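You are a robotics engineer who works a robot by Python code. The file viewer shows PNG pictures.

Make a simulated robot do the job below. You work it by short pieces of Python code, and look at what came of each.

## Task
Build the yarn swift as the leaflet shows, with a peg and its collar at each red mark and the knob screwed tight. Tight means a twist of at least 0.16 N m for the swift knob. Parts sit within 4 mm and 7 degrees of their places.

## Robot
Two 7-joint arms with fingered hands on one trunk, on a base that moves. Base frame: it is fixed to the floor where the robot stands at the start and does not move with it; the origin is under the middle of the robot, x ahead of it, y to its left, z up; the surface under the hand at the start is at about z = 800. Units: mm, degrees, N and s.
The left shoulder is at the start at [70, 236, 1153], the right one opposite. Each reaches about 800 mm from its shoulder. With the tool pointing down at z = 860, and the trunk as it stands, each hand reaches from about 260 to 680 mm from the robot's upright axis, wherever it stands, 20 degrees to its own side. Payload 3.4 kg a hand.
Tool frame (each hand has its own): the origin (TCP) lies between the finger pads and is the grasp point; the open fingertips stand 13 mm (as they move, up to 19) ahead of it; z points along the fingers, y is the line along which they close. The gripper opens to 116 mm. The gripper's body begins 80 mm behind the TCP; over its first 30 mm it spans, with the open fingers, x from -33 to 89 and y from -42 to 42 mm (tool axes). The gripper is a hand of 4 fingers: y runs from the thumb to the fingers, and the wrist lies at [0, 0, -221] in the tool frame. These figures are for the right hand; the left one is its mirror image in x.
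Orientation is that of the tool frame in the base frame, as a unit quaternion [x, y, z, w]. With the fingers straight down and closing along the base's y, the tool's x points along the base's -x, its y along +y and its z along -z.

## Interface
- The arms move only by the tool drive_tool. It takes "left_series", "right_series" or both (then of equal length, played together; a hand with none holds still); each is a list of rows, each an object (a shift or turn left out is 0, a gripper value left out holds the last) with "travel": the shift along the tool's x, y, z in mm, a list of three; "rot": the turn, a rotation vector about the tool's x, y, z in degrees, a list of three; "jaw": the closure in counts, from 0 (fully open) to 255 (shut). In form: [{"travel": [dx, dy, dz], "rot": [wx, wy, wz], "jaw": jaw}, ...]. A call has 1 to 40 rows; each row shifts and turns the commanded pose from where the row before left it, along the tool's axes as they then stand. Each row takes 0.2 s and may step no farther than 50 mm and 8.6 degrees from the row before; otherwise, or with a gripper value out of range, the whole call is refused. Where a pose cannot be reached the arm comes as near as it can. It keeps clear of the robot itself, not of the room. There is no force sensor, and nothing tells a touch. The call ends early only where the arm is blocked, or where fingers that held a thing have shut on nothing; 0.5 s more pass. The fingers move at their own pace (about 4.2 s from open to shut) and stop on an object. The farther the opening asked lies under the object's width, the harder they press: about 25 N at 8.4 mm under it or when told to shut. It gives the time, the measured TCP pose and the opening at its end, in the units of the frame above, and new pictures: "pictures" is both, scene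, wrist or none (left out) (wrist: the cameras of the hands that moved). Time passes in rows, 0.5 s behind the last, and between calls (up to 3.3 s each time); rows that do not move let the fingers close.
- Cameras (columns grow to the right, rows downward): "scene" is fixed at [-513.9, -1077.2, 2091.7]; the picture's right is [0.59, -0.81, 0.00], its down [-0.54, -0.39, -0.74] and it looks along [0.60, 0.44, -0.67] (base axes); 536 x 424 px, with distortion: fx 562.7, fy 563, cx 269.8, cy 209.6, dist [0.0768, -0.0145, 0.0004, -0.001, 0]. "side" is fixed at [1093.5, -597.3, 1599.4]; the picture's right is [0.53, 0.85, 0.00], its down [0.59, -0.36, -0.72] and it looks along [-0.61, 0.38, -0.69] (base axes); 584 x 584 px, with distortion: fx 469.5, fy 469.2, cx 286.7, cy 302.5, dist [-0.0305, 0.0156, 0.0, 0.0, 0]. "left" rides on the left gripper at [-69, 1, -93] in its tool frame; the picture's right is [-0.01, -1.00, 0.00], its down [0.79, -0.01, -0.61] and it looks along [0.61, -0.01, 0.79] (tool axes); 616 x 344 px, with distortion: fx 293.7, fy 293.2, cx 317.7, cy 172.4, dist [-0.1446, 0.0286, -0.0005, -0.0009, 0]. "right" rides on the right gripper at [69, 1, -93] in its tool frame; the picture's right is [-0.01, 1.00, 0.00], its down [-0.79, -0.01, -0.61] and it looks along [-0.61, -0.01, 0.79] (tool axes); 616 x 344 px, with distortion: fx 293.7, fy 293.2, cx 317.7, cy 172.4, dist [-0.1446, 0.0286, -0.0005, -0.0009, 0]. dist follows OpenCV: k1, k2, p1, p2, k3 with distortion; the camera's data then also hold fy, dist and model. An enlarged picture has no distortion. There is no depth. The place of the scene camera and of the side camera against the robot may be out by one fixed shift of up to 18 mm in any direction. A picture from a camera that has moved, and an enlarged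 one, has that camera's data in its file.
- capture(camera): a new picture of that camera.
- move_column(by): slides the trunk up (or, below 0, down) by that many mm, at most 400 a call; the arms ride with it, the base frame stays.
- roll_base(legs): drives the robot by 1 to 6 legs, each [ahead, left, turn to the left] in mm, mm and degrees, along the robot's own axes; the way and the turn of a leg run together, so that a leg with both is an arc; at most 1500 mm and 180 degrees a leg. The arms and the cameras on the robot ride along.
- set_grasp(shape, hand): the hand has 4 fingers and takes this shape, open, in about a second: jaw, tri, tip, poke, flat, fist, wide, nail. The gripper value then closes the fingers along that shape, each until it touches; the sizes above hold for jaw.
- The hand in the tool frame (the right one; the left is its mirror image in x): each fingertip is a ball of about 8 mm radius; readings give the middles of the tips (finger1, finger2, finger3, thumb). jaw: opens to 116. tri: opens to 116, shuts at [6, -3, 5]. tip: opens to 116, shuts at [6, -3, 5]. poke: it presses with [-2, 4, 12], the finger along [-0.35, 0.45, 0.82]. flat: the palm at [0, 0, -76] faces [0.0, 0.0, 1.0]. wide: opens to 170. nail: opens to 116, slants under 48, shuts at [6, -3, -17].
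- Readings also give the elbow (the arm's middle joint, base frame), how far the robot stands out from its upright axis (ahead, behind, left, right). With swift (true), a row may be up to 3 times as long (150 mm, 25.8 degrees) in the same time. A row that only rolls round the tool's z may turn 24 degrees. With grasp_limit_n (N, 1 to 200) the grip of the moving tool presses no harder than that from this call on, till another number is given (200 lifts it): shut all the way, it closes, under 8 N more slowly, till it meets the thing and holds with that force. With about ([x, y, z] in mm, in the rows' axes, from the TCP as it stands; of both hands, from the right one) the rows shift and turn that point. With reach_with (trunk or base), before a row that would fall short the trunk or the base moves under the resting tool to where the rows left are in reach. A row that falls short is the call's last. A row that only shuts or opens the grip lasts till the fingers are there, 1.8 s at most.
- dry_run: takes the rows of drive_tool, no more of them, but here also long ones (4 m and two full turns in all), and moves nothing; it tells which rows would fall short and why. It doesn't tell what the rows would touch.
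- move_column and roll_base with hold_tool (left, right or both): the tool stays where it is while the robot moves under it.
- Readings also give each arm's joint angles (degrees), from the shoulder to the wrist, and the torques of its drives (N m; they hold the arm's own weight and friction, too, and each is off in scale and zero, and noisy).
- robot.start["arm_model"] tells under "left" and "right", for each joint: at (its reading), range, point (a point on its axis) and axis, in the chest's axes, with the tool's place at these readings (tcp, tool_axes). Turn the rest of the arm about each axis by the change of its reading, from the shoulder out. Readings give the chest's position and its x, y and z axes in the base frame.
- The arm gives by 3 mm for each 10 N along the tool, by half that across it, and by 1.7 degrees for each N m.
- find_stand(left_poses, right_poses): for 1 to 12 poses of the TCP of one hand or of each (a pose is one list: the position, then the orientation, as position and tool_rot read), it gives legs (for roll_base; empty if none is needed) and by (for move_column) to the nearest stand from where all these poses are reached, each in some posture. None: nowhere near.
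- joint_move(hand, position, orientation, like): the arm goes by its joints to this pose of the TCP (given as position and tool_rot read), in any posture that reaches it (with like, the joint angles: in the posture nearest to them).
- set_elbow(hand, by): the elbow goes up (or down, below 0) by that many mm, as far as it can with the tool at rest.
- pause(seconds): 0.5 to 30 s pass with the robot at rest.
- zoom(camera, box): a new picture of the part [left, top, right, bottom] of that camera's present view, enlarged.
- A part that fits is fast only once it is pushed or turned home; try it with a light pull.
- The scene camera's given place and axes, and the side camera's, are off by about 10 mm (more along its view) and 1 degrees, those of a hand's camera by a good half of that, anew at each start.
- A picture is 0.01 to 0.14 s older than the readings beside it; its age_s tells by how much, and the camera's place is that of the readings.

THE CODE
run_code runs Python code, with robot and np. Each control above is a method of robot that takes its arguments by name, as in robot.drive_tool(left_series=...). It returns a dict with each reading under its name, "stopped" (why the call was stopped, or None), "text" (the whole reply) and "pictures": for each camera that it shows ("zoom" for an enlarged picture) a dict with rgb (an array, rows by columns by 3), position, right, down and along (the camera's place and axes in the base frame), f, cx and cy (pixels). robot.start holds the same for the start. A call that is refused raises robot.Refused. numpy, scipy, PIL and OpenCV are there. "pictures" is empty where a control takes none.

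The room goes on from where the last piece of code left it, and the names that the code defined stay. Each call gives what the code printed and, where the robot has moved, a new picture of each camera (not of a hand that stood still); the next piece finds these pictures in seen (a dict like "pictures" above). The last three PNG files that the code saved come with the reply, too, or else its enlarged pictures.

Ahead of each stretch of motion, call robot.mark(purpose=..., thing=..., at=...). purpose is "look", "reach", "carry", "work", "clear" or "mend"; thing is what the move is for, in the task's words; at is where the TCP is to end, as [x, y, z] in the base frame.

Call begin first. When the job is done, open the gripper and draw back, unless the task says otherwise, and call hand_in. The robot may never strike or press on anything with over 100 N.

Request:
begin()

```text
The code runs in /workdir/runs/start0.
time_s: 0.0
left_position: [465.7, -35.5, 1124.3]
left_tool_rot: [0.001, 1.0, 0.001, -0.001]
left_opening: 115.7
left_shape: jaw
left_fingertips: [[-19.0, 66.0, 4.9], [19.1, 65.9, 5.1], [18.8, -65.8, 5.0], [-18.7, -66.7, 4.6]]
left_joint angles: [105.4, 2.3, -73.9, 67.0, -81.7, 111.0, -21.6]
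left_joint torques: [11.26, 1.71, 5.11, -0.41, -0.12, -0.01, -0.04]
left_elbow: [331.8, 220.3, 1235.2]
right_position: [366.2, -449.6, 1092.1]
right_tool_rot: [-0.001, 1.0, 0.001, -0.001]
right_opening: 115.8
right_shape: jaw
right_fingertips: [[18.5, 66.3, 5.2], [-18.7, 65.3, 4.5], [-18.8, -65.4, 4.8], [19.3, -66.9, 5.1]]
right_joint angles: [15.2, 123.4, -8.8, 105.5, -56.8, 89.3, 98.1]
right_joint torques: [6.33, 6.25, 4.0, -3.48, -0.06, 0.11, -0.03]
right_elbow: [58.9, -468.6, 1301.1]
trunk travel left (down, up): [-660.0, 280.0]
robot x, y, heading: [-1.2, 0.7, 0.2]
stands out: [561.0, 263.0, 295.0, 537.0]
chest position: [2.2, -2.1, 1153.1]
chest axes: [[1.0, 0.0, -0.0023], [0.0, 1.0, 0.0017], [0.0023, -0.0017, 1.0]]
at 0 s; pictures: scene, right, left, side
```

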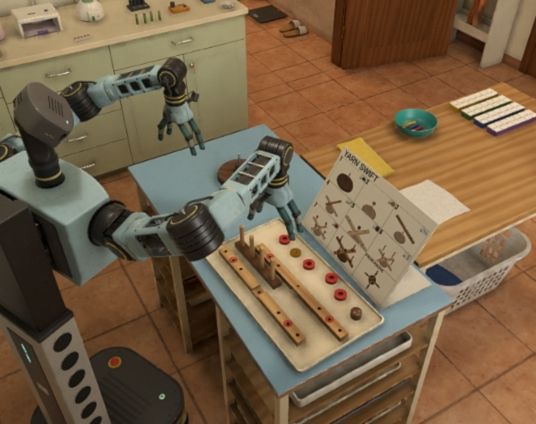

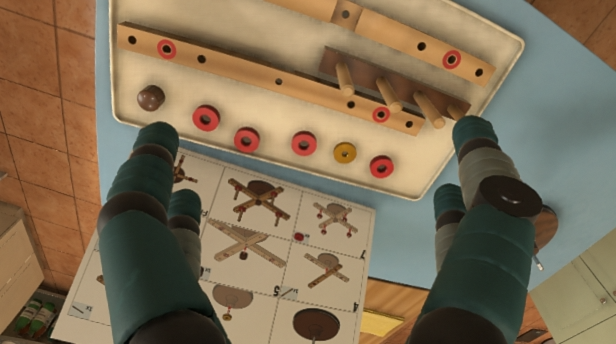

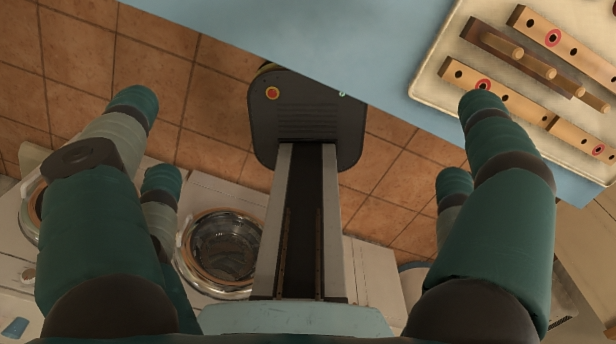

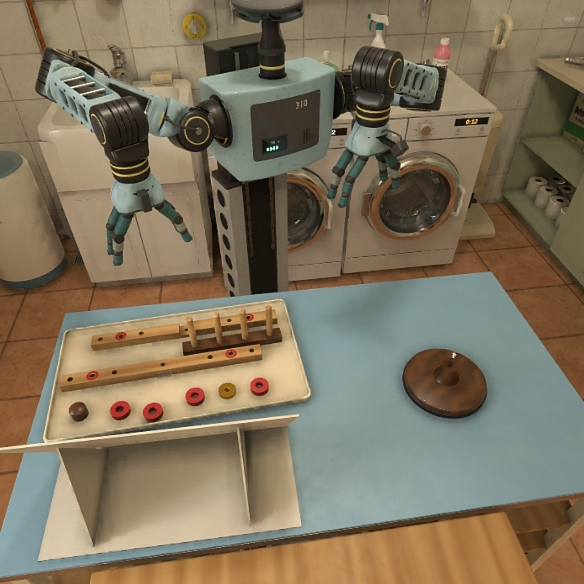

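```python
from PIL import Image
import cv2
print(robot.start.keys())
def Z(cam, box, name):
    r = robot.zoom(camera=cam, box=box)
    p = r['pictures']['zoom']
    Image.fromarray(p['rgb']).save(name)
    return p
p=Z('scene',[295,135,445,315],'a.png'); print(p['rgb'].shape, {k:v for k,v in p.items() if k!='rgb'})
p=Z('right',[130,140,390,344],'b.png')
p=Z('side',[40,280,320,450],'c.png')
```

```text
dict_keys(['stopped', 'text', 'time_s', 'left_position', 'left_tool_rot', 'left_opening', 'left_shape', 'left_fingertips', 'left_joint angles', 'left_joint torques', 'left_elbow', 'right_position', 'right_tool_rot', 'right_opening', 'right_shape', 'right_fingertips', 'right_joint angles', 'right_joint torques', 'right_elbow', 'trunk travel left (down, up)', 'robot x, y, heading', 'stands out', 'chest position', 'chest axes', 'pictures', 'arm_model'])
(421, 536, 3) {'position': array([ -513.9, -1077.2,  2091.7]), 'right': array([ 0.5867, -0.8098,  0.    ]), 'down': array([-0.5433, -0.3936, -0.7415]), 'along': array([ 0.6005,  0.4351, -0.6709]), 'f': 1320.1, 'cx': 34.1, 'cy': 174.6, 'age_s': 0.087}
at 0 s; pictures: a.png, b.png, c.png
```

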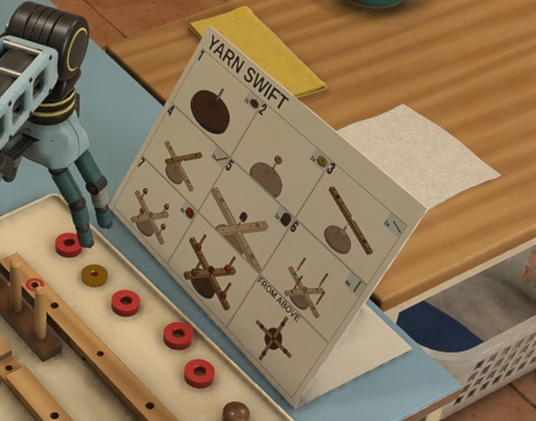

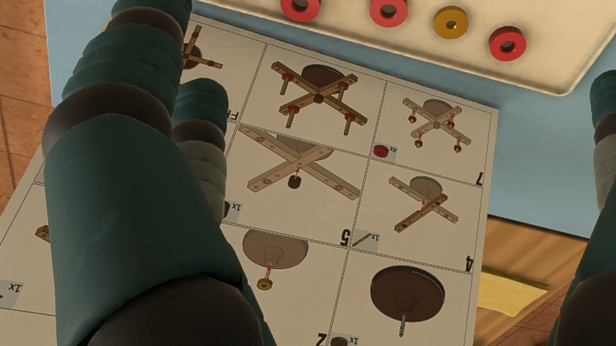

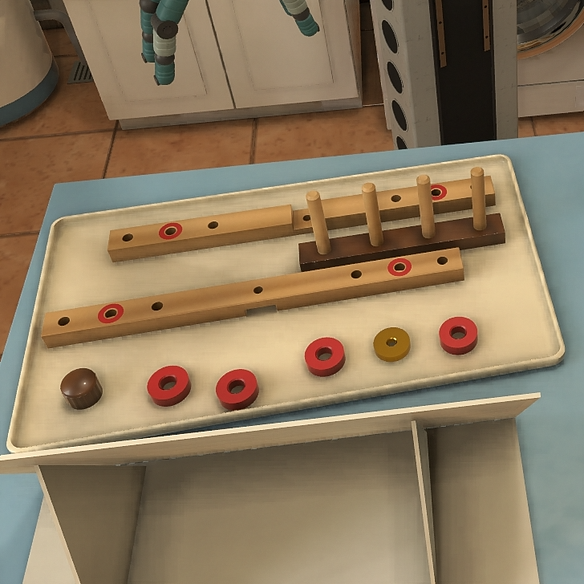

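```python
def ZZ(cam, box, name, rot=0, s=2):
    r = robot.zoom(camera=cam, box=box)
    p = r['pictures']['zoom']
    im=Image.fromarray(p['rgb'])
    if s!=1: im=im.resize((im.width*s,im.height*s),Image.LANCZOS)
    if rot: im=im.rotate(rot,expand=True)
    im.save(name)
    return p
p=ZZ('scene',[315,160,395,225],'a.png')
p=ZZ('scene',[345,195,435,275],'b.png')
p=ZZ('scene',[305,210,405,310],'c.png')
```

```text
at 0 s; pictures: a.png, b.png, c.png
```

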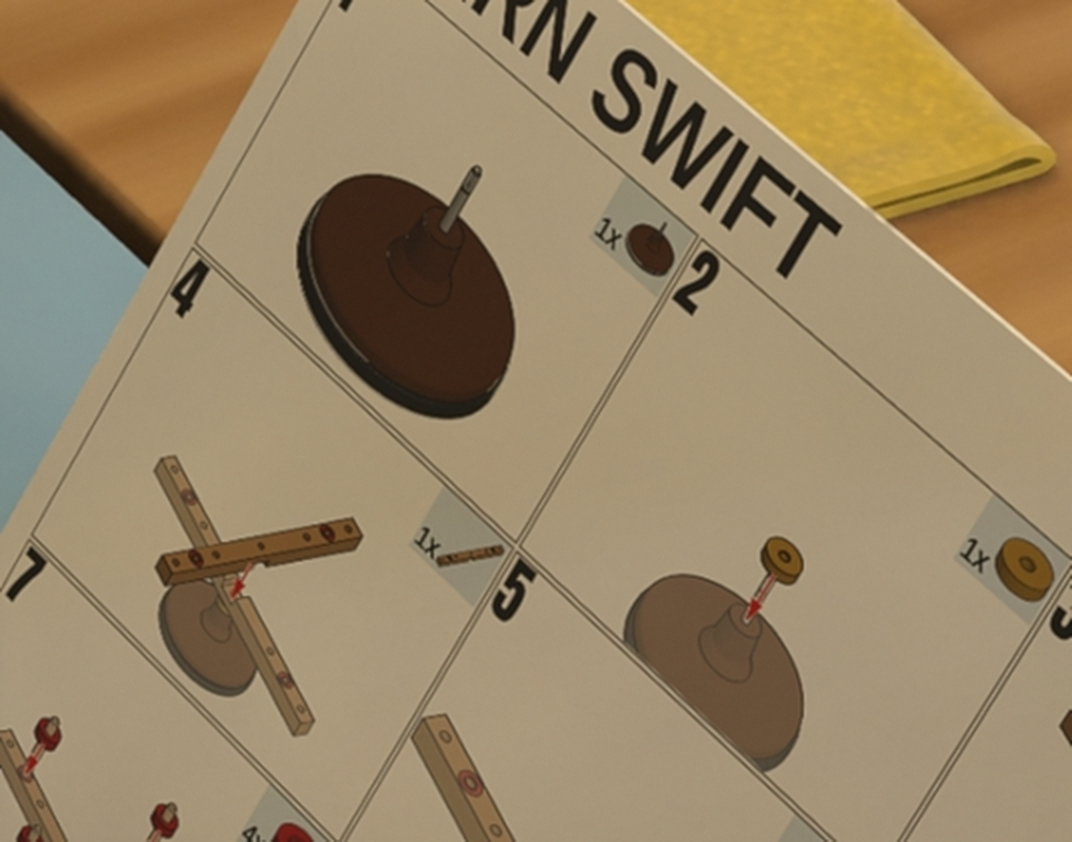

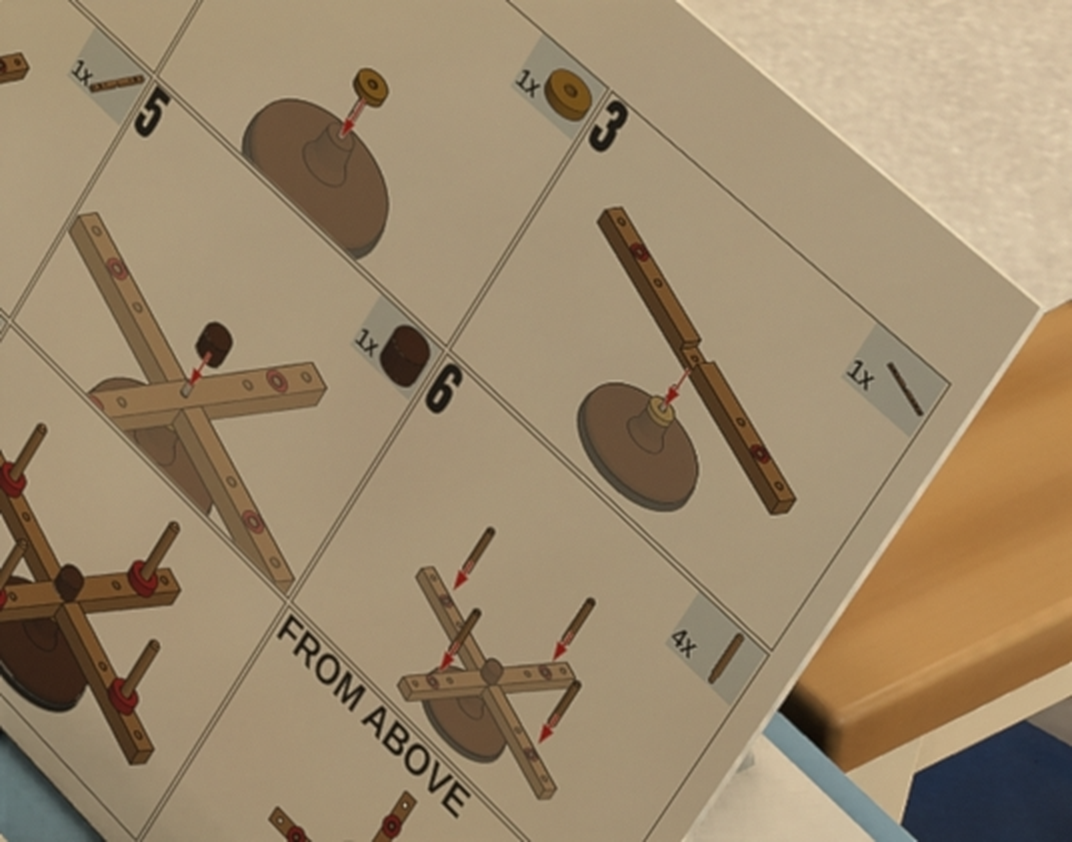

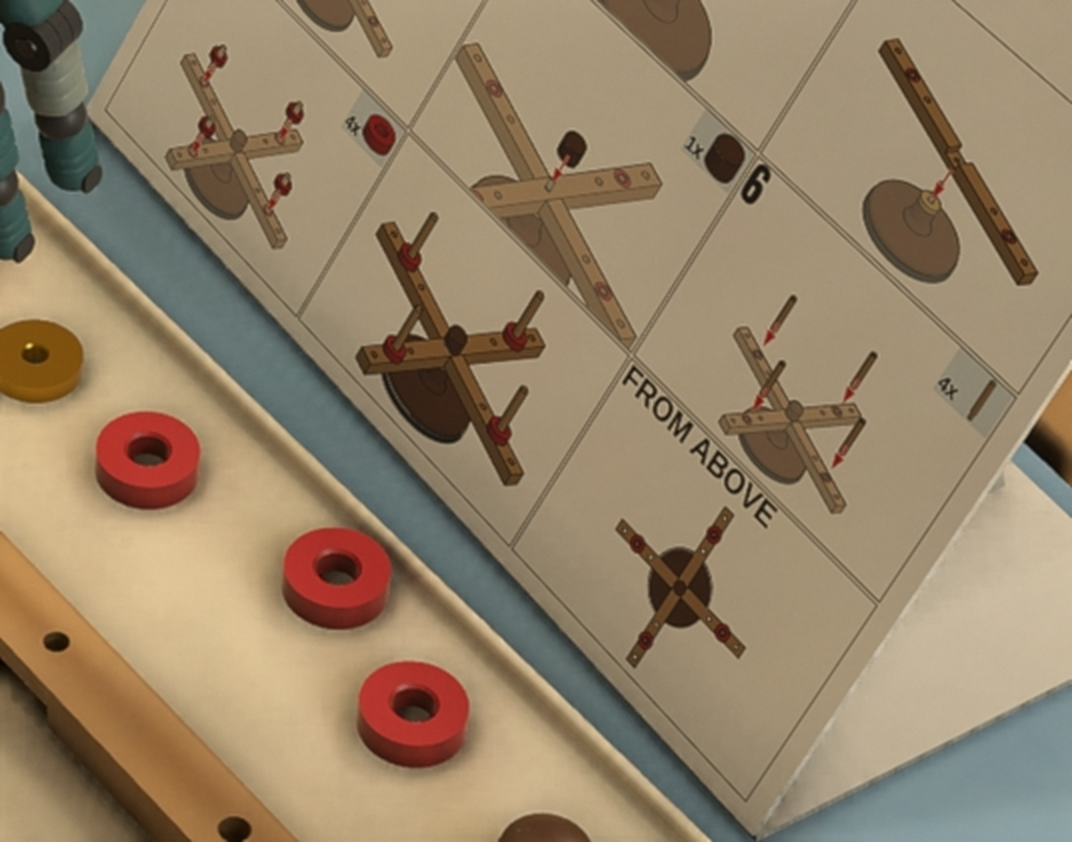

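```python
print(robot.start['arm_model'])
for k,v in robot.start['pictures'].items(): print(k,{a:b for a,b in v.items() if a!='rgb'})
zb_side=ZZ('side',[395,330,495,430],'a.png')
zb_scene=ZZ('scene',[195,135,285,205],'b.png')
z3=ZZ('scene',[190,205,390,380],'c.png')
```

```text
{'left': {'at': [105.38, 2.32, -73.92, 67.03, -81.71, 110.96, -21.57], 'range': [[-66.0, 170.0], [-23.0, 147.0], [-147.0, 147.0], [2.0, 144.0], [-164.0, 164.0], [-115.0, 115.0], [-172.0, 172.0]], 'point': [[67.3, 171.1, 0.0], [67.3, 238.0, -0.2], [146.3, 241.4, 21.8], [329.6, 221.7, 80.9], [388.6, 149.3, 119.9], [459.2, -29.8, 194.4], [459.4, -29.9, 139.4]], 'axis': [[0.0, -1.0, 0.0017], [-0.2674, 0.0016, 0.9636], [-0.9628, -0.0409, -0.2671], [0.2678, -0.2783, -0.9224], [-0.342, 0.8676, -0.361], [0.9299, 0.3678, 0.0027], [-0.0039, 0.0024, 1.0]], 'slides': [False, False, False, False, False, False, False], 'tcp': [460.1, -30.3, -27.0], 'tool_axes': [[-1.0, 0.0, -0.0039], [0.0, 1.0, -0.0024], [0.0039, -0.0024, -1.0]]}, 'right': {'at': [15.17, 123.38, -8.76, 105.46, -56.81, 89.34, 98.13], 'range': [[-66.0, 170.0], [-23.0, 147.0], [-147.0, 147.0], [2.0, 144.0], [-164.0, 164.0], [-115.0, 115.0], [-172.0, 172.0]], 'point': [[67.3, -167.2, 0.5], [67.3, -234.1, 0.6], [55.4, -302.6, 44.3], [55.9, -464.7, 150.1], [155.6, -474.6, 165.1], [359.8, -445.3, 163.3], [360.0, -445.5, 108.3]], 'axis': [[0.0, -1.0, 0.0017], [-0.9645, -0.0004, -0.264], [-0.1453, -0.8341, 0.5321], [-0.0709, 0.5452, 0.8353], [0.9899, 0.1418, -0.0085], [-0.1418, 0.9899, -0.0028], [0.0035, -0.0023, -1.0]], 'slides': [False, False, False, False, False, False, False], 'tcp': [360.6, -445.9, -58.1], 'tool_axes': [[-1.0, -0.0004, -0.0035], [-0.0003, 1.0, -0.0023], [0.0035, -0.0023, -1.0]]}}
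scene {'position': array([ -513.9, -1077.2,  2091.7]), 'right': array([ 0.5867, -0.8098,  0.    ]), 'down': array([-0.5433, -0.3936, -0.7415]), 'along': array([ 0.6005,  0.4351, -0.6709]), 'f': 562.7, 'cx': 269.8, 'cy': 209.6, 'fy': 563.0, 'dist': array([ 0.0768, -0.0145,  0.0004, -0.001 ,  0.    ]), 'model': 'radial', 'age_s': 0.087}
right {'position': array([ 297.1, -449.2, 1184. ]), 'right': array([ 8.8e-03,  1.0e+00, -2.0e-04]), 'down': array([ 0.7958, -0.0069,  0.6056]), 'along': array([ 0.6056, -0.0054, -0.7958]), 'f': 293.7, 'cx': 317.7, 'cy': 172.4, 'fy': 293.2, 'dist': array([-0.1446,  0.0286, -0.0005, -0.0009,  0.    ]), 'model': 'radial', 'age_s': 0.095}
left {'position': array([ 535.8,  -34.3, 1216.2]), 'right': array([ 0.0089, -1.    , -0.001 ]), 'down': array([-0.7933, -0.0076,  0.6089]), 'along': array([-0.6089, -0.0045, -0.7933]), 'f': 293.7, 'cx': 317.7, 'cy': 172.4, 'fy': 293.2, 'dist': array([-0.1446,  0.0286, -0.0005, -0.0009,  0.    ]), 'model': 'radial', 'age_s': 0.095}
side {'position': array([1093.5, -597.3, 1599.4]), 'right': array([0.5274, 0.8496, 0.    ]), 'down': array([ 0.5862, -0.3639, -0.7239]), 'along': array([-0.615 ,  0.3818, -0.6899]), 'f': 469.5, 'cx': 286.7, 'cy': 302.5, 'fy': 469.2, 'dist': array([-0.0305,  0.0156,  0.    ,  0.    ,  0.    ]), 'model': 'radial', 'age_s': 0.106}
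at 0 s; pictures: a.png, b.png, c.png
```

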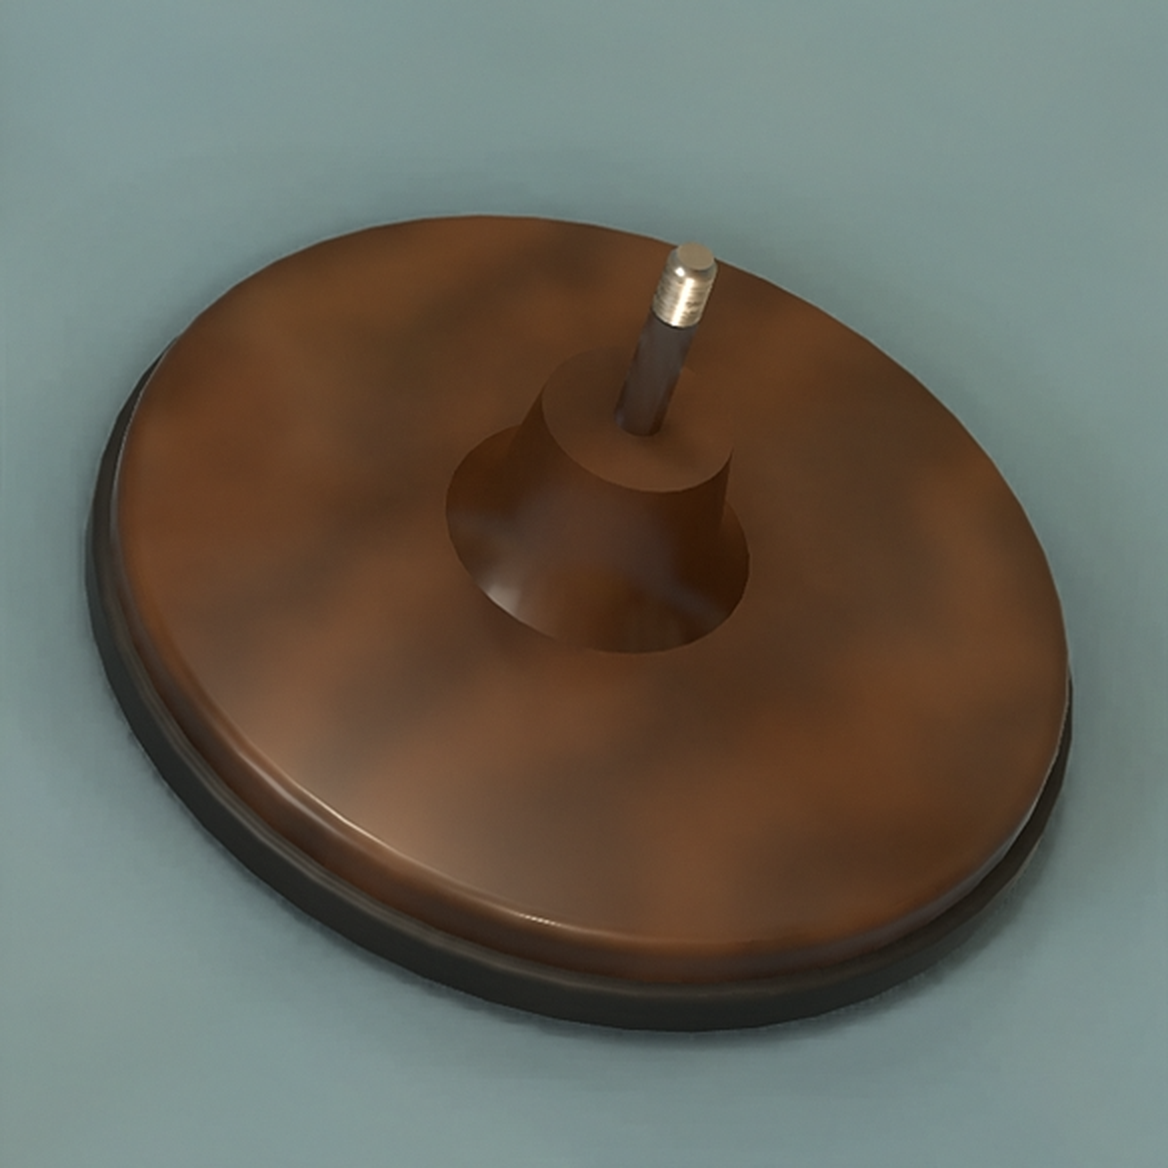

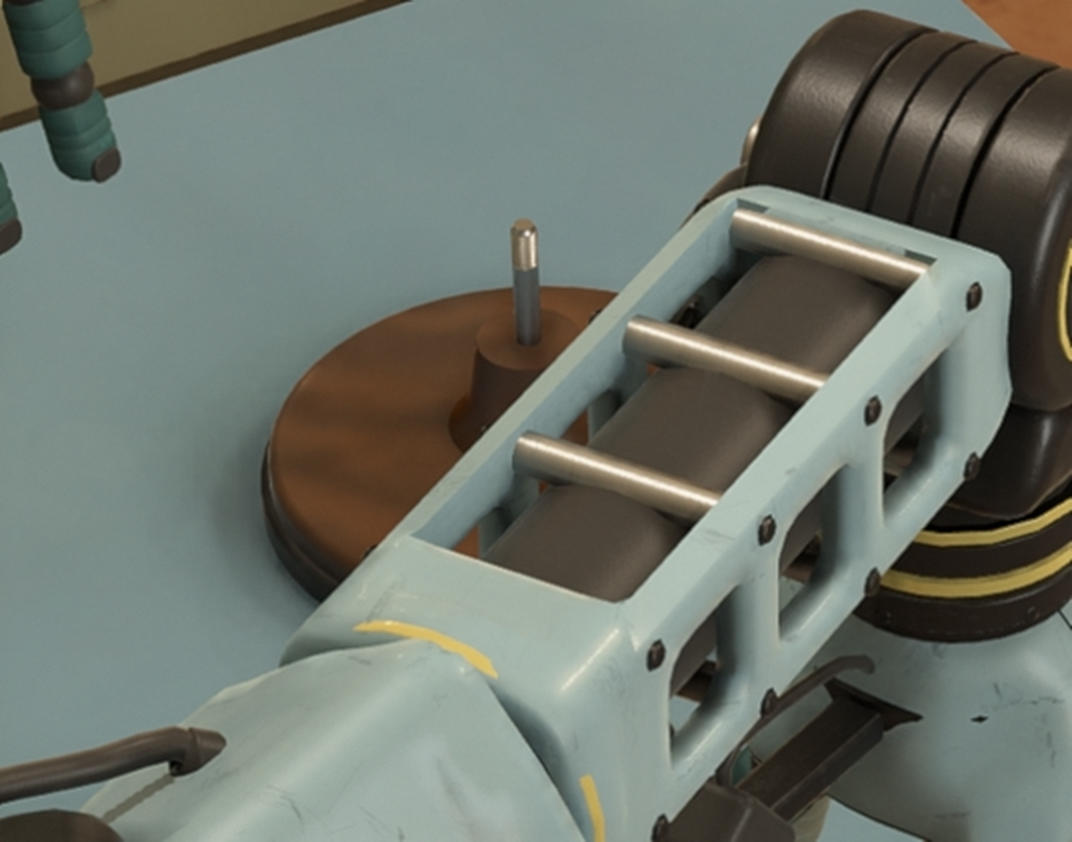

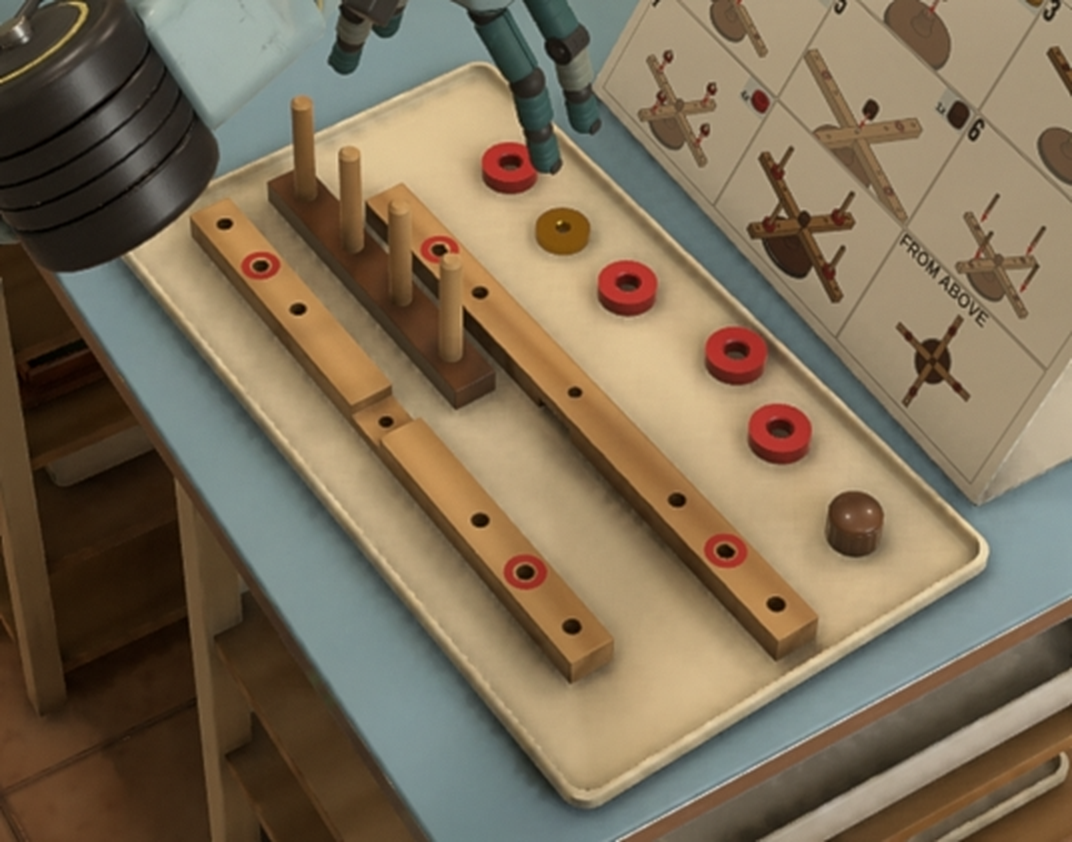

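```python
zs=ZZ('side',[40,280,320,450],'a.png')
zr=ZZ('right',[100,0,540,210],'b.png')
zl=ZZ('left',[400,0,616,200],'c.png')
for z in (zs,zr,zl,z3): print({a:b for a,b in z.items() if a!='rgb'}, z['rgb'].shape)
```

```text
{'position': array([1093.5, -597.3, 1599.4]), 'right': array([0.5274, 0.8496, 0.    ]), 'down': array([ 0.5862, -0.3639, -0.7239]), 'along': array([-0.615 ,  0.3818, -0.6899]), 'f': 970.7, 'cx': 514.8, 'cy': 161.4, 'age_s': 0.106} (584, 584, 3)
{'position': array([ 297.1, -449.2, 1184. ]), 'right': array([ 8.8e-03,  1.0e+00, -2.0e-04]), 'down': array([ 0.7958, -0.0069,  0.6056]), 'along': array([ 0.6056, -0.0054, -0.7958]), 'f': 356.9, 'cx': 302.9, 'cy': 265.0, 'age_s': 0.095} (346, 616, 3)
{'position': array([ 535.8,  -34.3, 1216.2]), 'right': array([ 0.0089, -1.    , -0.001 ]), 'down': array([-0.7933, -0.0076,  0.6089]), 'along': array([-0.6089, -0.0045, -0.7933]), 'f': 419.9, 'cx': 61.5, 'cy': 299.5, 'age_s': 0.095} (346, 616, 3)
{'position': array([ -513.9, -1077.2,  2091.7]), 'right': array([ 0.5867, -0.8098,  0.    ]), 'down': array([-0.5433, -0.3936, -0.7415]), 'along': array([ 0.6005,  0.4351, -0.6709]), 'f': 1364.2, 'cx': 219.1, 'cy': 11.1, 'age_s': 0.087} (421, 536, 3)
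at 0 s; pictures: a.png, b.png, c.png
```

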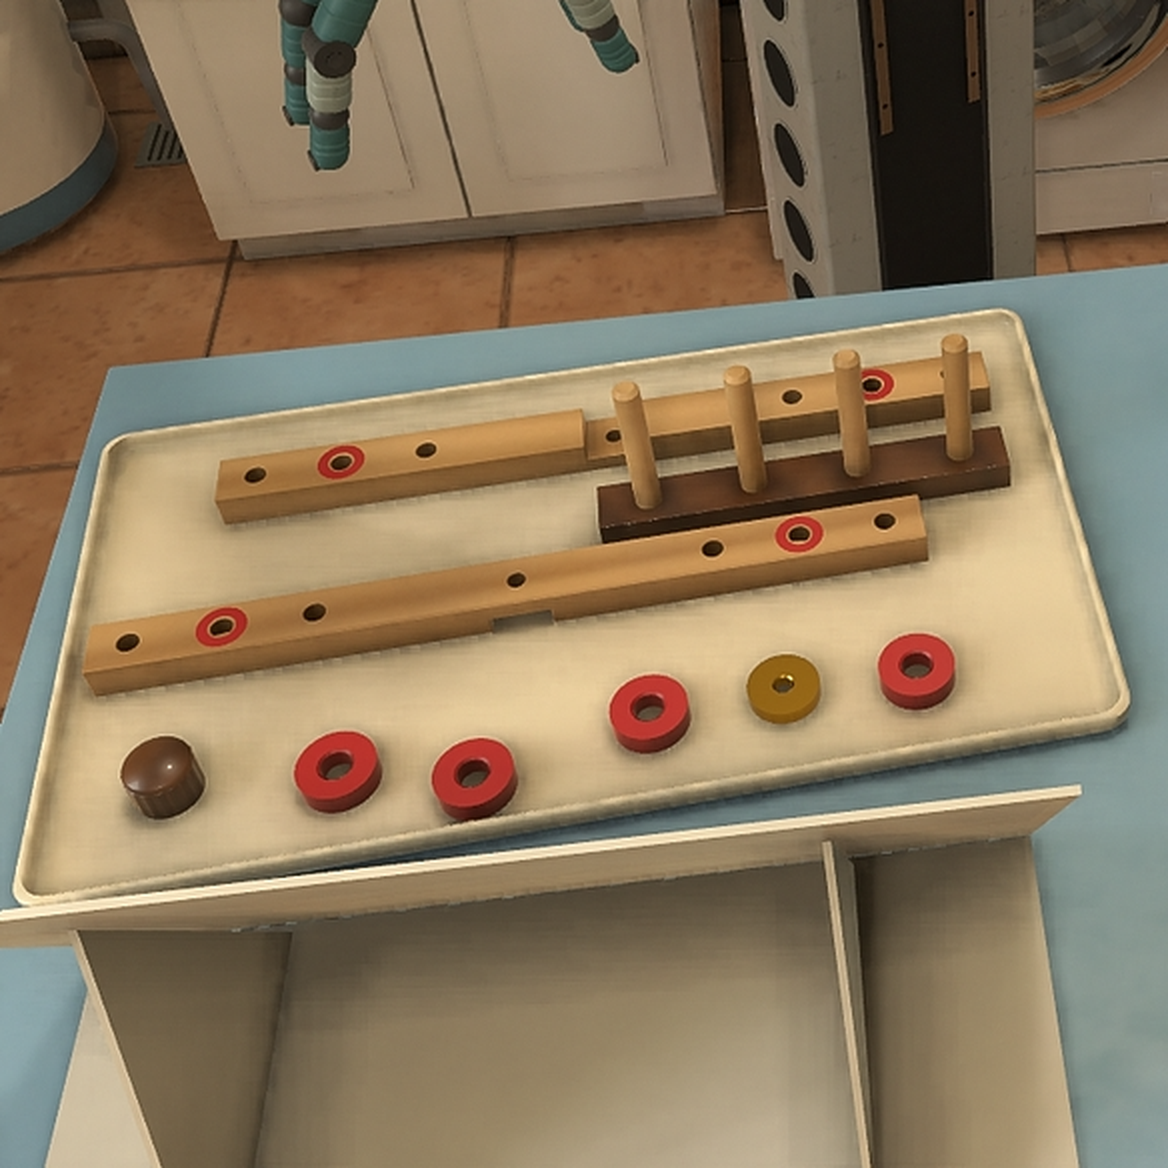

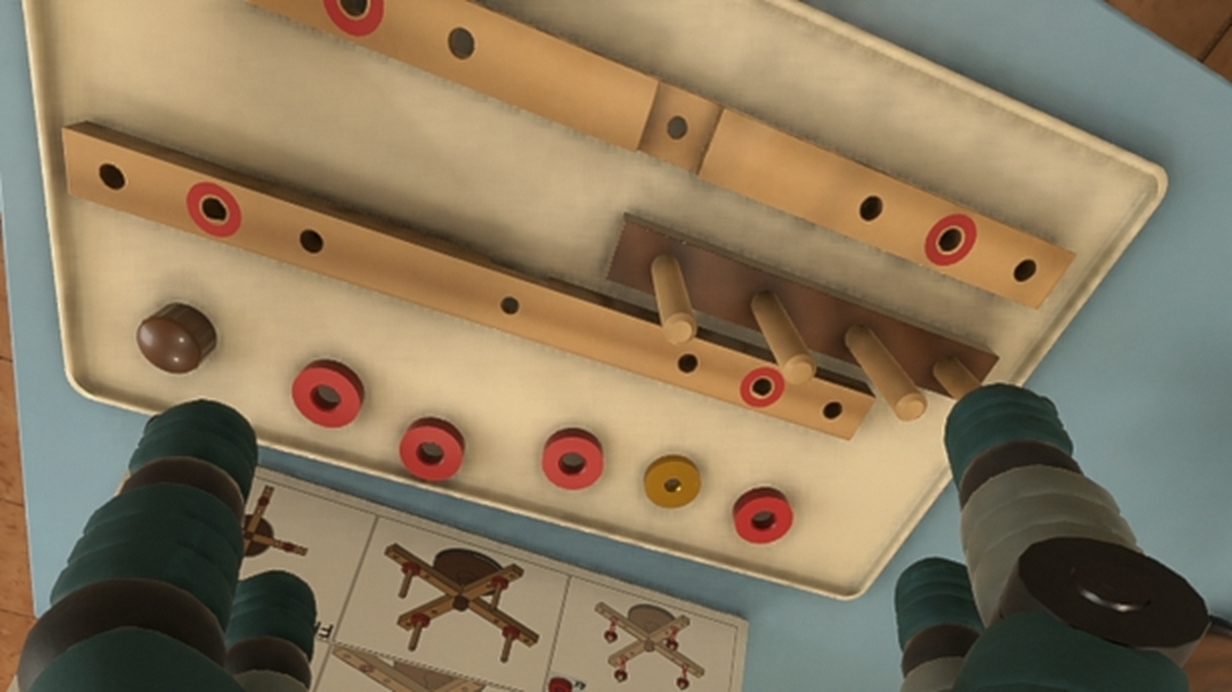

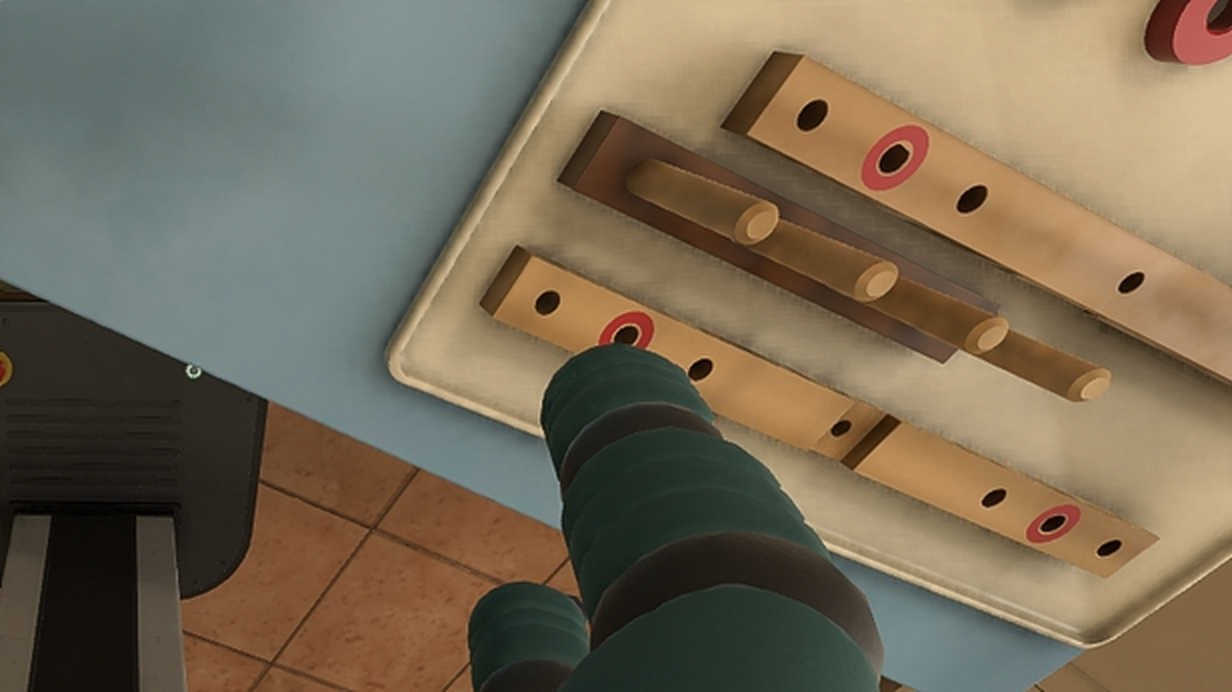

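```python
from scipy.spatial.transform import Rotation as Rot
from scipy.optimize import least_squares
np.set_printoptions(precision=2,suppress=True,linewidth=160)
def camR(p):
    M=np.array([p['right'],p['down'],p['along']]).T
    U,_,V=np.linalg.svd(M); return U@V
def nrm(p,uv,s=2):
    u=(uv[0]+0.5)/s-0.5; v=(uv[1]+0.5)/s-0.5
    return np.array([(u-p['cx'])/p['f'],(v-p['cy'])/p['f']])
obs0={
 'scene':(z3,dict(L1=(224,224),L2=(260,266),L3=(298,309),LC=(386,422),L4=(480,520),L5=(525,572),L6=(571,626),U2=(438,249),U3=(479,292),UC=(574,392),U4=(677,499),U5=(725,551),U6=(776,604),C1=(510,161),C2=(627,281),C3=(736,348),C4=(780,427),W=(563,226),P1=(301,101),P2=(349,152),P3=(399,205),P4=(450,260))),
 'side':(zs,dict(L2=(872,384),L3=(791,397),LC=(614,436),L4=(426,450),L5=(341,462),L6=(255,475),U1=(885,521),U2=(799,534),U3=(712,549),UC=(516,580),U4=(314,612),U5=(221,627),U6=(127,642),C1=(917,664),C2=(650,706),C3=(474,772),C4=(337,765),W=(784,683),P1=(954,341),P2=(846,357),P3=(737,373),P4=(625,389))),
 'right':(zr,dict(L1=(1024,270),L2=(950,240),L3=(871,208),LC=(677,127),L4=(461,43),U1=(832,410),U2=(761,387),U3=(687,363),UC=(510,305),U4=(311,241),U5=(214,209),U6=(111,176),C1=(764,519),C2=(573,462),C3=(431,453),C4=(326,397),W=(673,485),P2=(910,406),P3=(797,369),P4=(679,330))),
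 'left':(zl,dict(L1=(547,302),L3=(701,368),LC=(841,428),L4=(993,497),L5=(1053,523),L6=(1108,548),U1=(812,115),U2=(895,158),U3=(972,199),UC=(1131,282),P1=(759,222),P2=(878,282),P3=(990,335),P4=(1092,385))),
}
O=[]
for c,(p,d) in obs0.items():
    for k,uv in d.items(): O.append((c,k,nrm(p,uv)))
O.append(('side','S',nrm(zb_side,(694,256)))); O.append(('scene','S',nrm(zb_scene,(524,224))))
O.append(('side','S0',nrm(zb_side,(637,418)))); O.append(('scene','S0',nrm(zb_scene,(527,337))))
C0={c:(np.array(robot.start['pictures'][c]['position']),camR(robot.start['pictures'][c])) for c in obs0}
def tri(rays):
    A=np.zeros((3,3));b=np.zeros(3)
    for o,d in rays:
        d=d/np.linalg.norm(d);M=np.eye(3)-np.outer(d,d);A+=M;b+=M@o
    return np.linalg.solve(A,b)
names=sorted({k for _,k,_ in O})
X0={k:tri([(C0[c][0],C0[c][1]@np.r_[n,1]) for c,kk,n in O if kk==k]) for k in names}
cams=list(C0)
def unpack(x):
    C={c:(C0[c][0]+x[6*i:6*i+3],Rot.from_rotvec(np.radians(x[6*i+3:6*i+6])).as_matrix()@C0[c][1]) for i,c in enumerate(cams)}
    X={k:x[24+3*i:27+3*i] for i,k in enumerate(names)}
    return C,X
def res(x):
    C,X=unpack(x);r=[]
    for c,k,n in O:
        q=C[c][1].T@(X[k]-C[c][0]); r+=list((q[:2]/q[2]-n)*q[2]/0.4)
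    for i,c in enumerate(cams):
        sp,sr=(12,0.7) if c in('scene','side') else (3.5,0.4)
        r+=list(x[6*i:6*i+3]/sp)+list(x[6*i+3:6*i+6]/sr)
    return np.array(r)
s=least_squares(res,np.r_[np.zeros(24),np.concatenate([X0[k] for k in names])])
C1,X1=unpack(s.x)
print(s.cost,len(s.fun)); print(s.x[:24].reshape(4,6))
for k in names: print(k,X0[k],X1[k])
```

```text
24.825952202616783 188
[[ 7.7  -0.21 -7.2   0.51 -0.46  0.02]
 [16.04 -0.16 -4.78 -0.55  0.64  0.29]
 [-2.39  1.02  3.02  0.17  0.   -0.42]
 [ 0.37 -0.99 -2.   -0.08 -0.4   0.27]]
C1 [ 568.67 -346.95  802.72] [ 575.07 -348.12  809.04]
C2 [ 522.27 -470.53  803.69] [ 528.29 -471.51  810.02]
C3 [ 513.65 -556.97  804.85] [ 519.52 -557.83  811.08]
C4 [ 475.38 -611.53  804.39] [ 480.84 -612.24  811.02]
L1 [ 406.97 -238.59  805.8 ] [ 412.89 -235.49  816.67]
L2 [ 391.87 -274.99  807.41] [ 397.25 -277.89  817.27]
L3 [ 375.84 -320.4   811.26] [ 381.89 -320.76  817.43]
L4 [ 306.5  -509.62  812.92] [ 312.56 -509.31  818.51]
L5 [ 286.38 -552.11  812.34] [ 297.06 -551.82  819.27]
L6 [ 270.49 -594.47  812.51] [ 281.28 -594.07  819.3 ]
LC [ 340.96 -415.16  801.77] [ 347.07 -415.18  807.74]
P1 [ 458.03 -259.78  891.51] [ 466.68 -260.26  898.41]
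P2 [ 441.13 -313.53  894.26] [ 447.   -313.32  898.5 ]
P3 [ 422.19 -366.63  894.93] [ 428.06 -366.44  898.89]
P4 [ 403.06 -419.06  895.69] [ 408.86 -418.93  899.45]
S [757.24  -7.71 881.5 ] [766.66 -13.63 892.67]
S0 [757.49  -6.47 837.22] [766.6  -13.07 849.62]
U1 [ 488.08 -316.98  821.65] [ 490.63 -320.09  817.41]
U2 [ 469.16 -362.59  813.32] [ 475.11 -362.62  818.25]
U3 [ 453.93 -405.37  813.41] [ 459.86 -405.33  818.11]
U4 [ 386.85 -593.92  811.98] [ 391.9  -594.45  819.83]
U5 [ 371.3  -636.67  811.92] [ 376.28 -636.99  819.83]
U6 [ 356.14 -679.56  812.39] [ 361.04 -679.67  820.34]
UC [ 419.95 -499.84  814.23] [ 425.88 -499.77  818.73]
W [ 542.22 -407.81  799.98] [ 548.41 -408.9   806.37]
at 0 s; pictures: none, as the robot has not moved
```

```python
za=ZZ('scene',[20,130,330,424],'a.png')
zb=ZZ('left',[100,0,516,250],'b.png')
zc=ZZ('side',[250,230,584,560],'c.png')
```

```text
at 0 s; pictures: a.png, b.png, c.png
```

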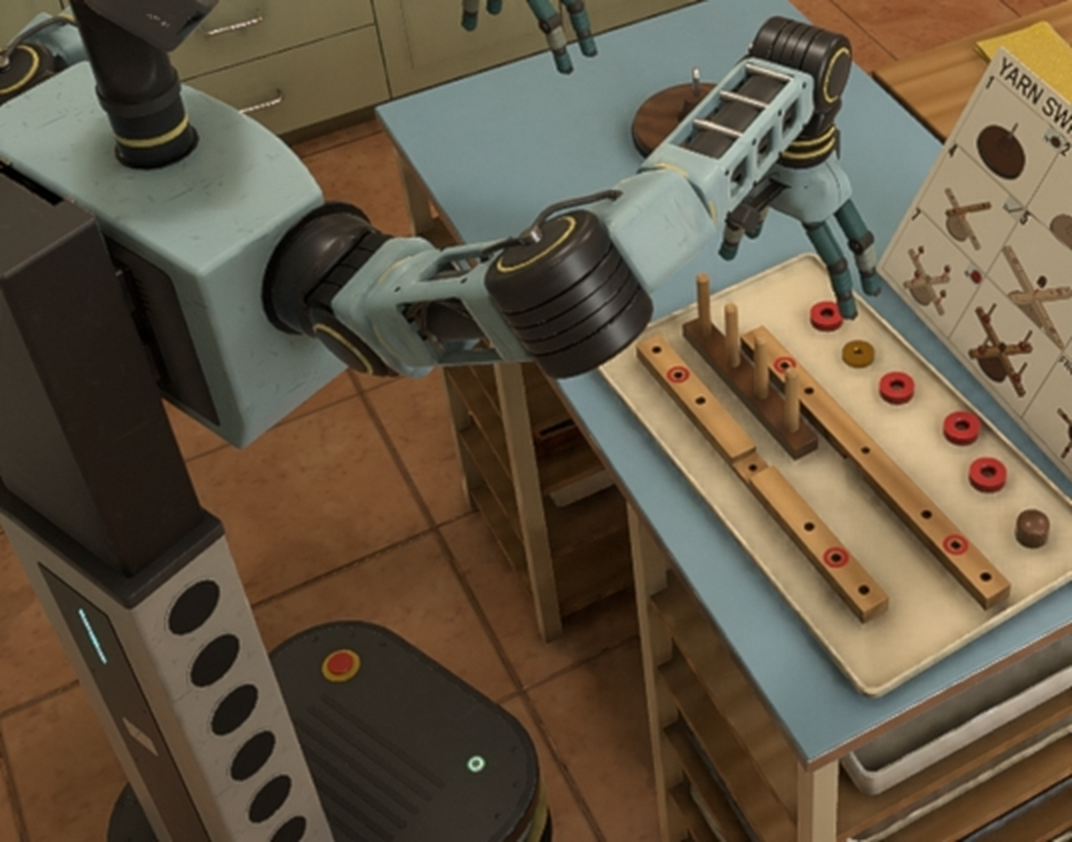

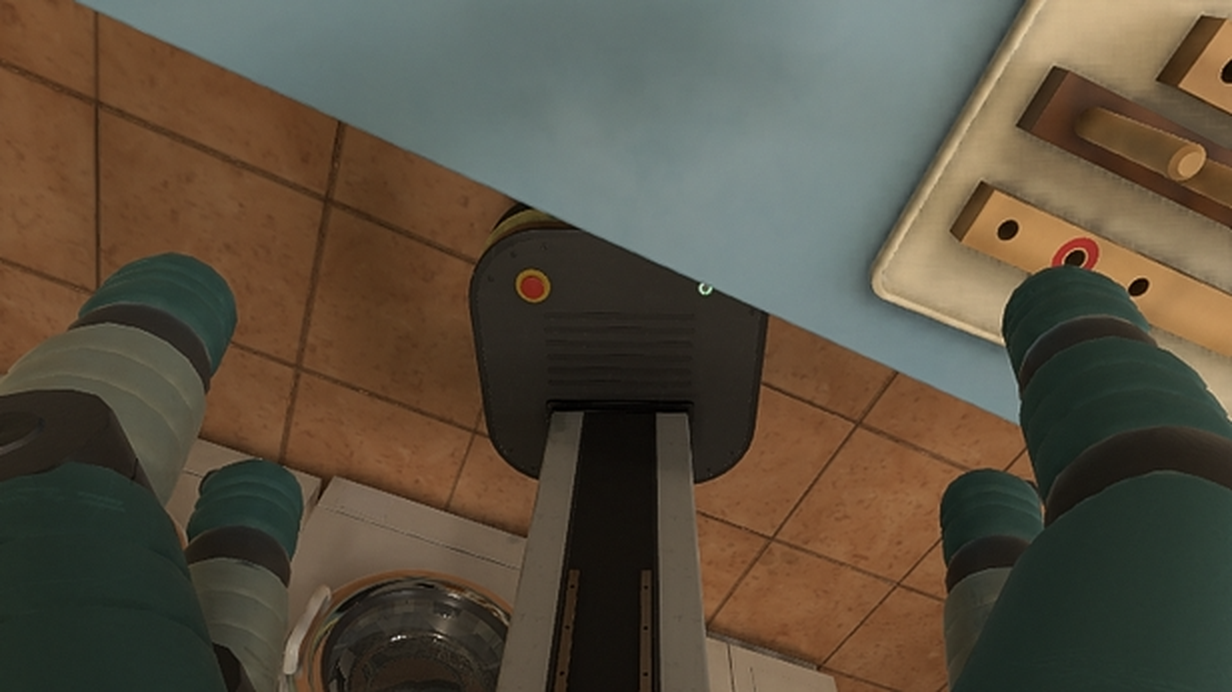

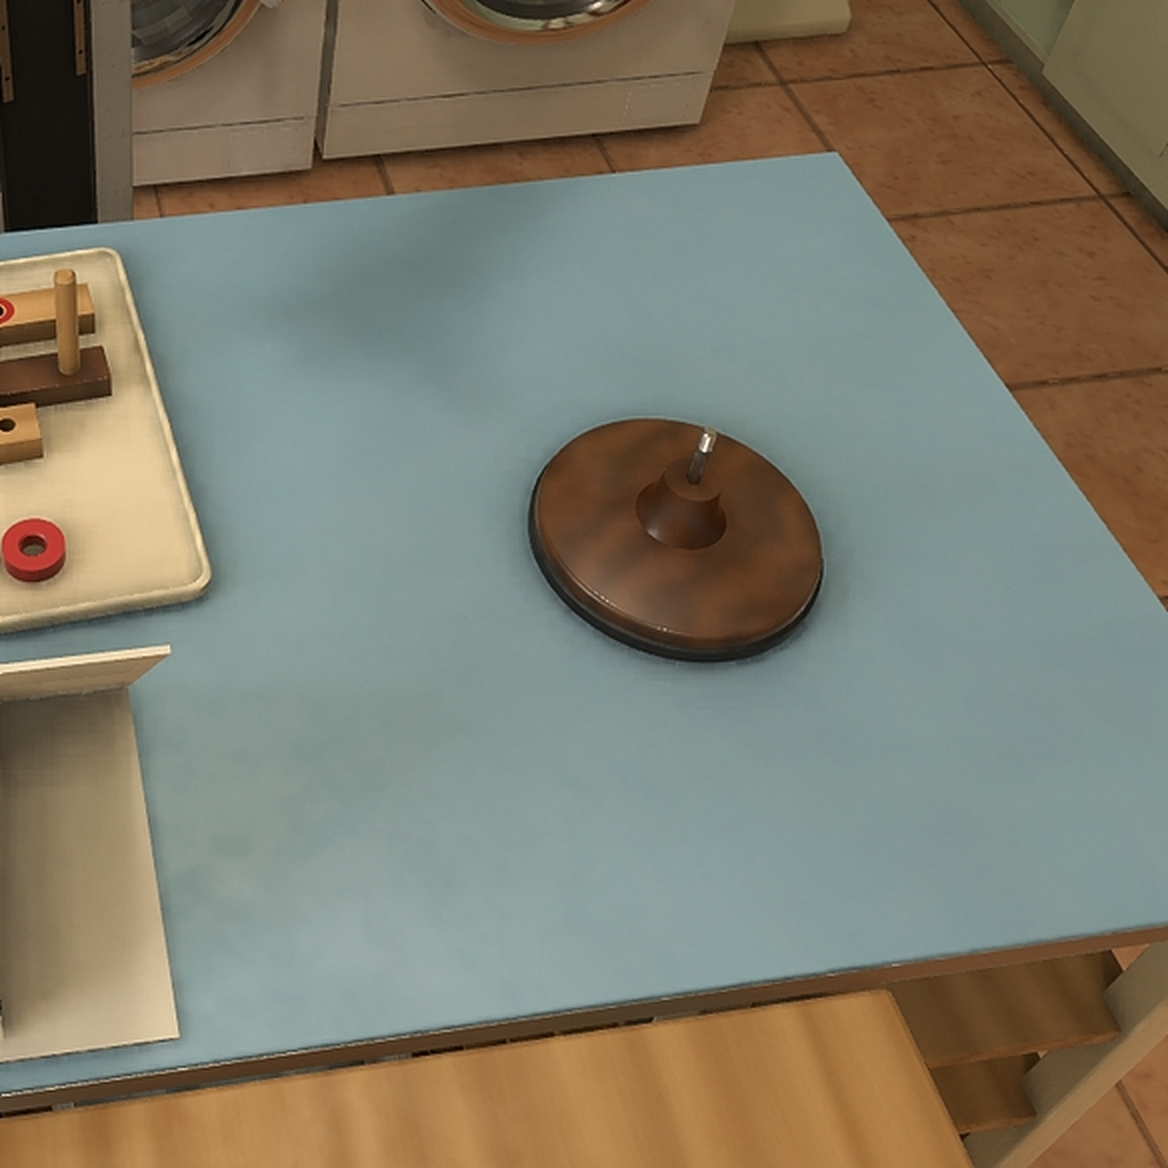

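```python
def ray(C,c,p,uv,s=2):
    return C[c][0], C[c][1]@np.r_[nrm(p,uv,s),1]
def onz(r,z):
    o,d=r; return o+d*(z-o[2])/d[2]
eu=np.array([np.sin(np.radians(20)),np.cos(np.radians(20)),0]); ev=np.array([eu[1],-eu[0],0])
def UV(P): return np.array([P@eu,P@ev,P[2]])
for nm,c,p,uv,z in [('corner FR','scene',za,(808,762),795),('corner FL','scene',za,(376,106),795),('corner FL','side',zc,(838,153),795),('corner FR','side',zs,(110,367),795),
   ('legL foot','scene',za,(550,641),0),('legL foot l','scene',za,(540,634),0),('legL foot r','scene',za,(562,634),0),('legFL foot','scene',za,(470,510),0),
   ('edge','left',zb,(100,10),795),('edge','left',zb,(1000,412),795),
   ('leaf bl','right',zr,(747,621),797),('leaf br','scene',z3,(978,503),797),('leaf bl','scene',z3,(592,82),797),('tray','scene',z3,(482,63),805),('tray','scene',z3,(985,550),805),('tray','scene',z3,(585,800),805)]:
    P=onz(ray(C1,c,p,uv),z); print(nm,P,UV(P))
print('estop',tri([ray(C1,'scene',za,(341,663)),ray(C1,'left',zb,(532,286))]))
print('green',tri([ray(C1,'scene',za,(476,764)),ray(C1,'left',zb,(705,289))]))
def onv(r,v):
    o,d=r; return o+d*(v-o@ev)/(d@ev)
for uv in [(628,505),(660,835),(500,370),(545,630),(800,770)]:
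    print(uv,UV(onv(ray(C1,'scene',za,uv),410)))
am=robot.start['arm_model']
for h in am:
    P=np.array(am[h]['point']); print(h,np.linalg.norm(P[3]-P[1]),np.linalg.norm(P[5]-P[3]),np.linalg.norm(np.array(am[h]['tcp'])-P[5]))
```

```text
corner FR [ 117.49 -646.7   795.  ] [-567.52  331.59  795.  ]
corner FL [559.25 360.27 795.  ] [529.81 402.31 795.  ]
corner FL [571.7  357.26 795.  ] [531.25 415.04 795.  ]
corner FR [ 122.56 -643.4   795.  ] [-562.68  335.22  795.  ]
legL foot [438.36  49.55   0.  ] [196.49 394.98   0.  ]
legL foot l [438.78  70.18   0.  ] [216.02 388.32   0.  ]
legL foot r [458.25  43.23   0.  ] [197.36 415.83   0.  ]
legFL foot [548.48 322.77   0.  ] [490.9  405.01   0.  ]
edge [505.59 230.34 795.  ] [389.36 396.32 795.  ]
edge [ 283.61 -280.35  795.  ] [-166.45  362.39  795.  ]
leaf bl [ 679.84 -346.31  797.  ] [-92.91 757.29 797.  ]
leaf br [ 510.16 -732.28  797.  ] [-513.64  729.85  797.  ]
leaf bl [ 683.56 -342.62  797.  ] [-88.17 759.52 797.  ]
tray [ 647.63 -274.26  805.  ] [-36.22 702.38 805.  ]
tray [ 475.41 -753.78  805.  ] [-545.72  704.55  805.  ]
tray [ 201.22 -657.44  805.  ] [-548.98  413.94  805.  ]
estop [144.47 120.13 237.52]
green [ 142.88 -125.16  235.3 ]
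(628, 505) [-92.12 410.   605.98]
(660, 835) [ -84.64  410.   -160.88]
(500, 370) [254.55 410.   529.69]
(545, 630) [251.71 410.   -49.86]
(800, 770) [-442.76  410.    528.65]
left 275.0348886959617 304.84530503191286 221.40239384433042
right 275.05739401077733 304.8045439293844 221.402258344399
at 0 s; pictures: none, as the robot has not moved
```

```python
TA=np.radians(24)
eu=np.array([np.sin(TA),np.cos(TA),0]); ev=np.array([eu[1],-eu[0],0])
za2=ZZ('scene',[20,320,260,424],'a.png')
zb2=ZZ('left',[235,50,385,185],'b.png')
za3=ZZ('scene',[140,240,300,424],'c.png')
for f in ('a.png','b.png','c.png'):
    im=np.array(Image.open(f)).astype(float)/255
    Image.fromarray((im**0.6*255).astype(np.uint8)).save(f)
```

```text
at 0 s; pictures: a.png, b.png, c.png
```

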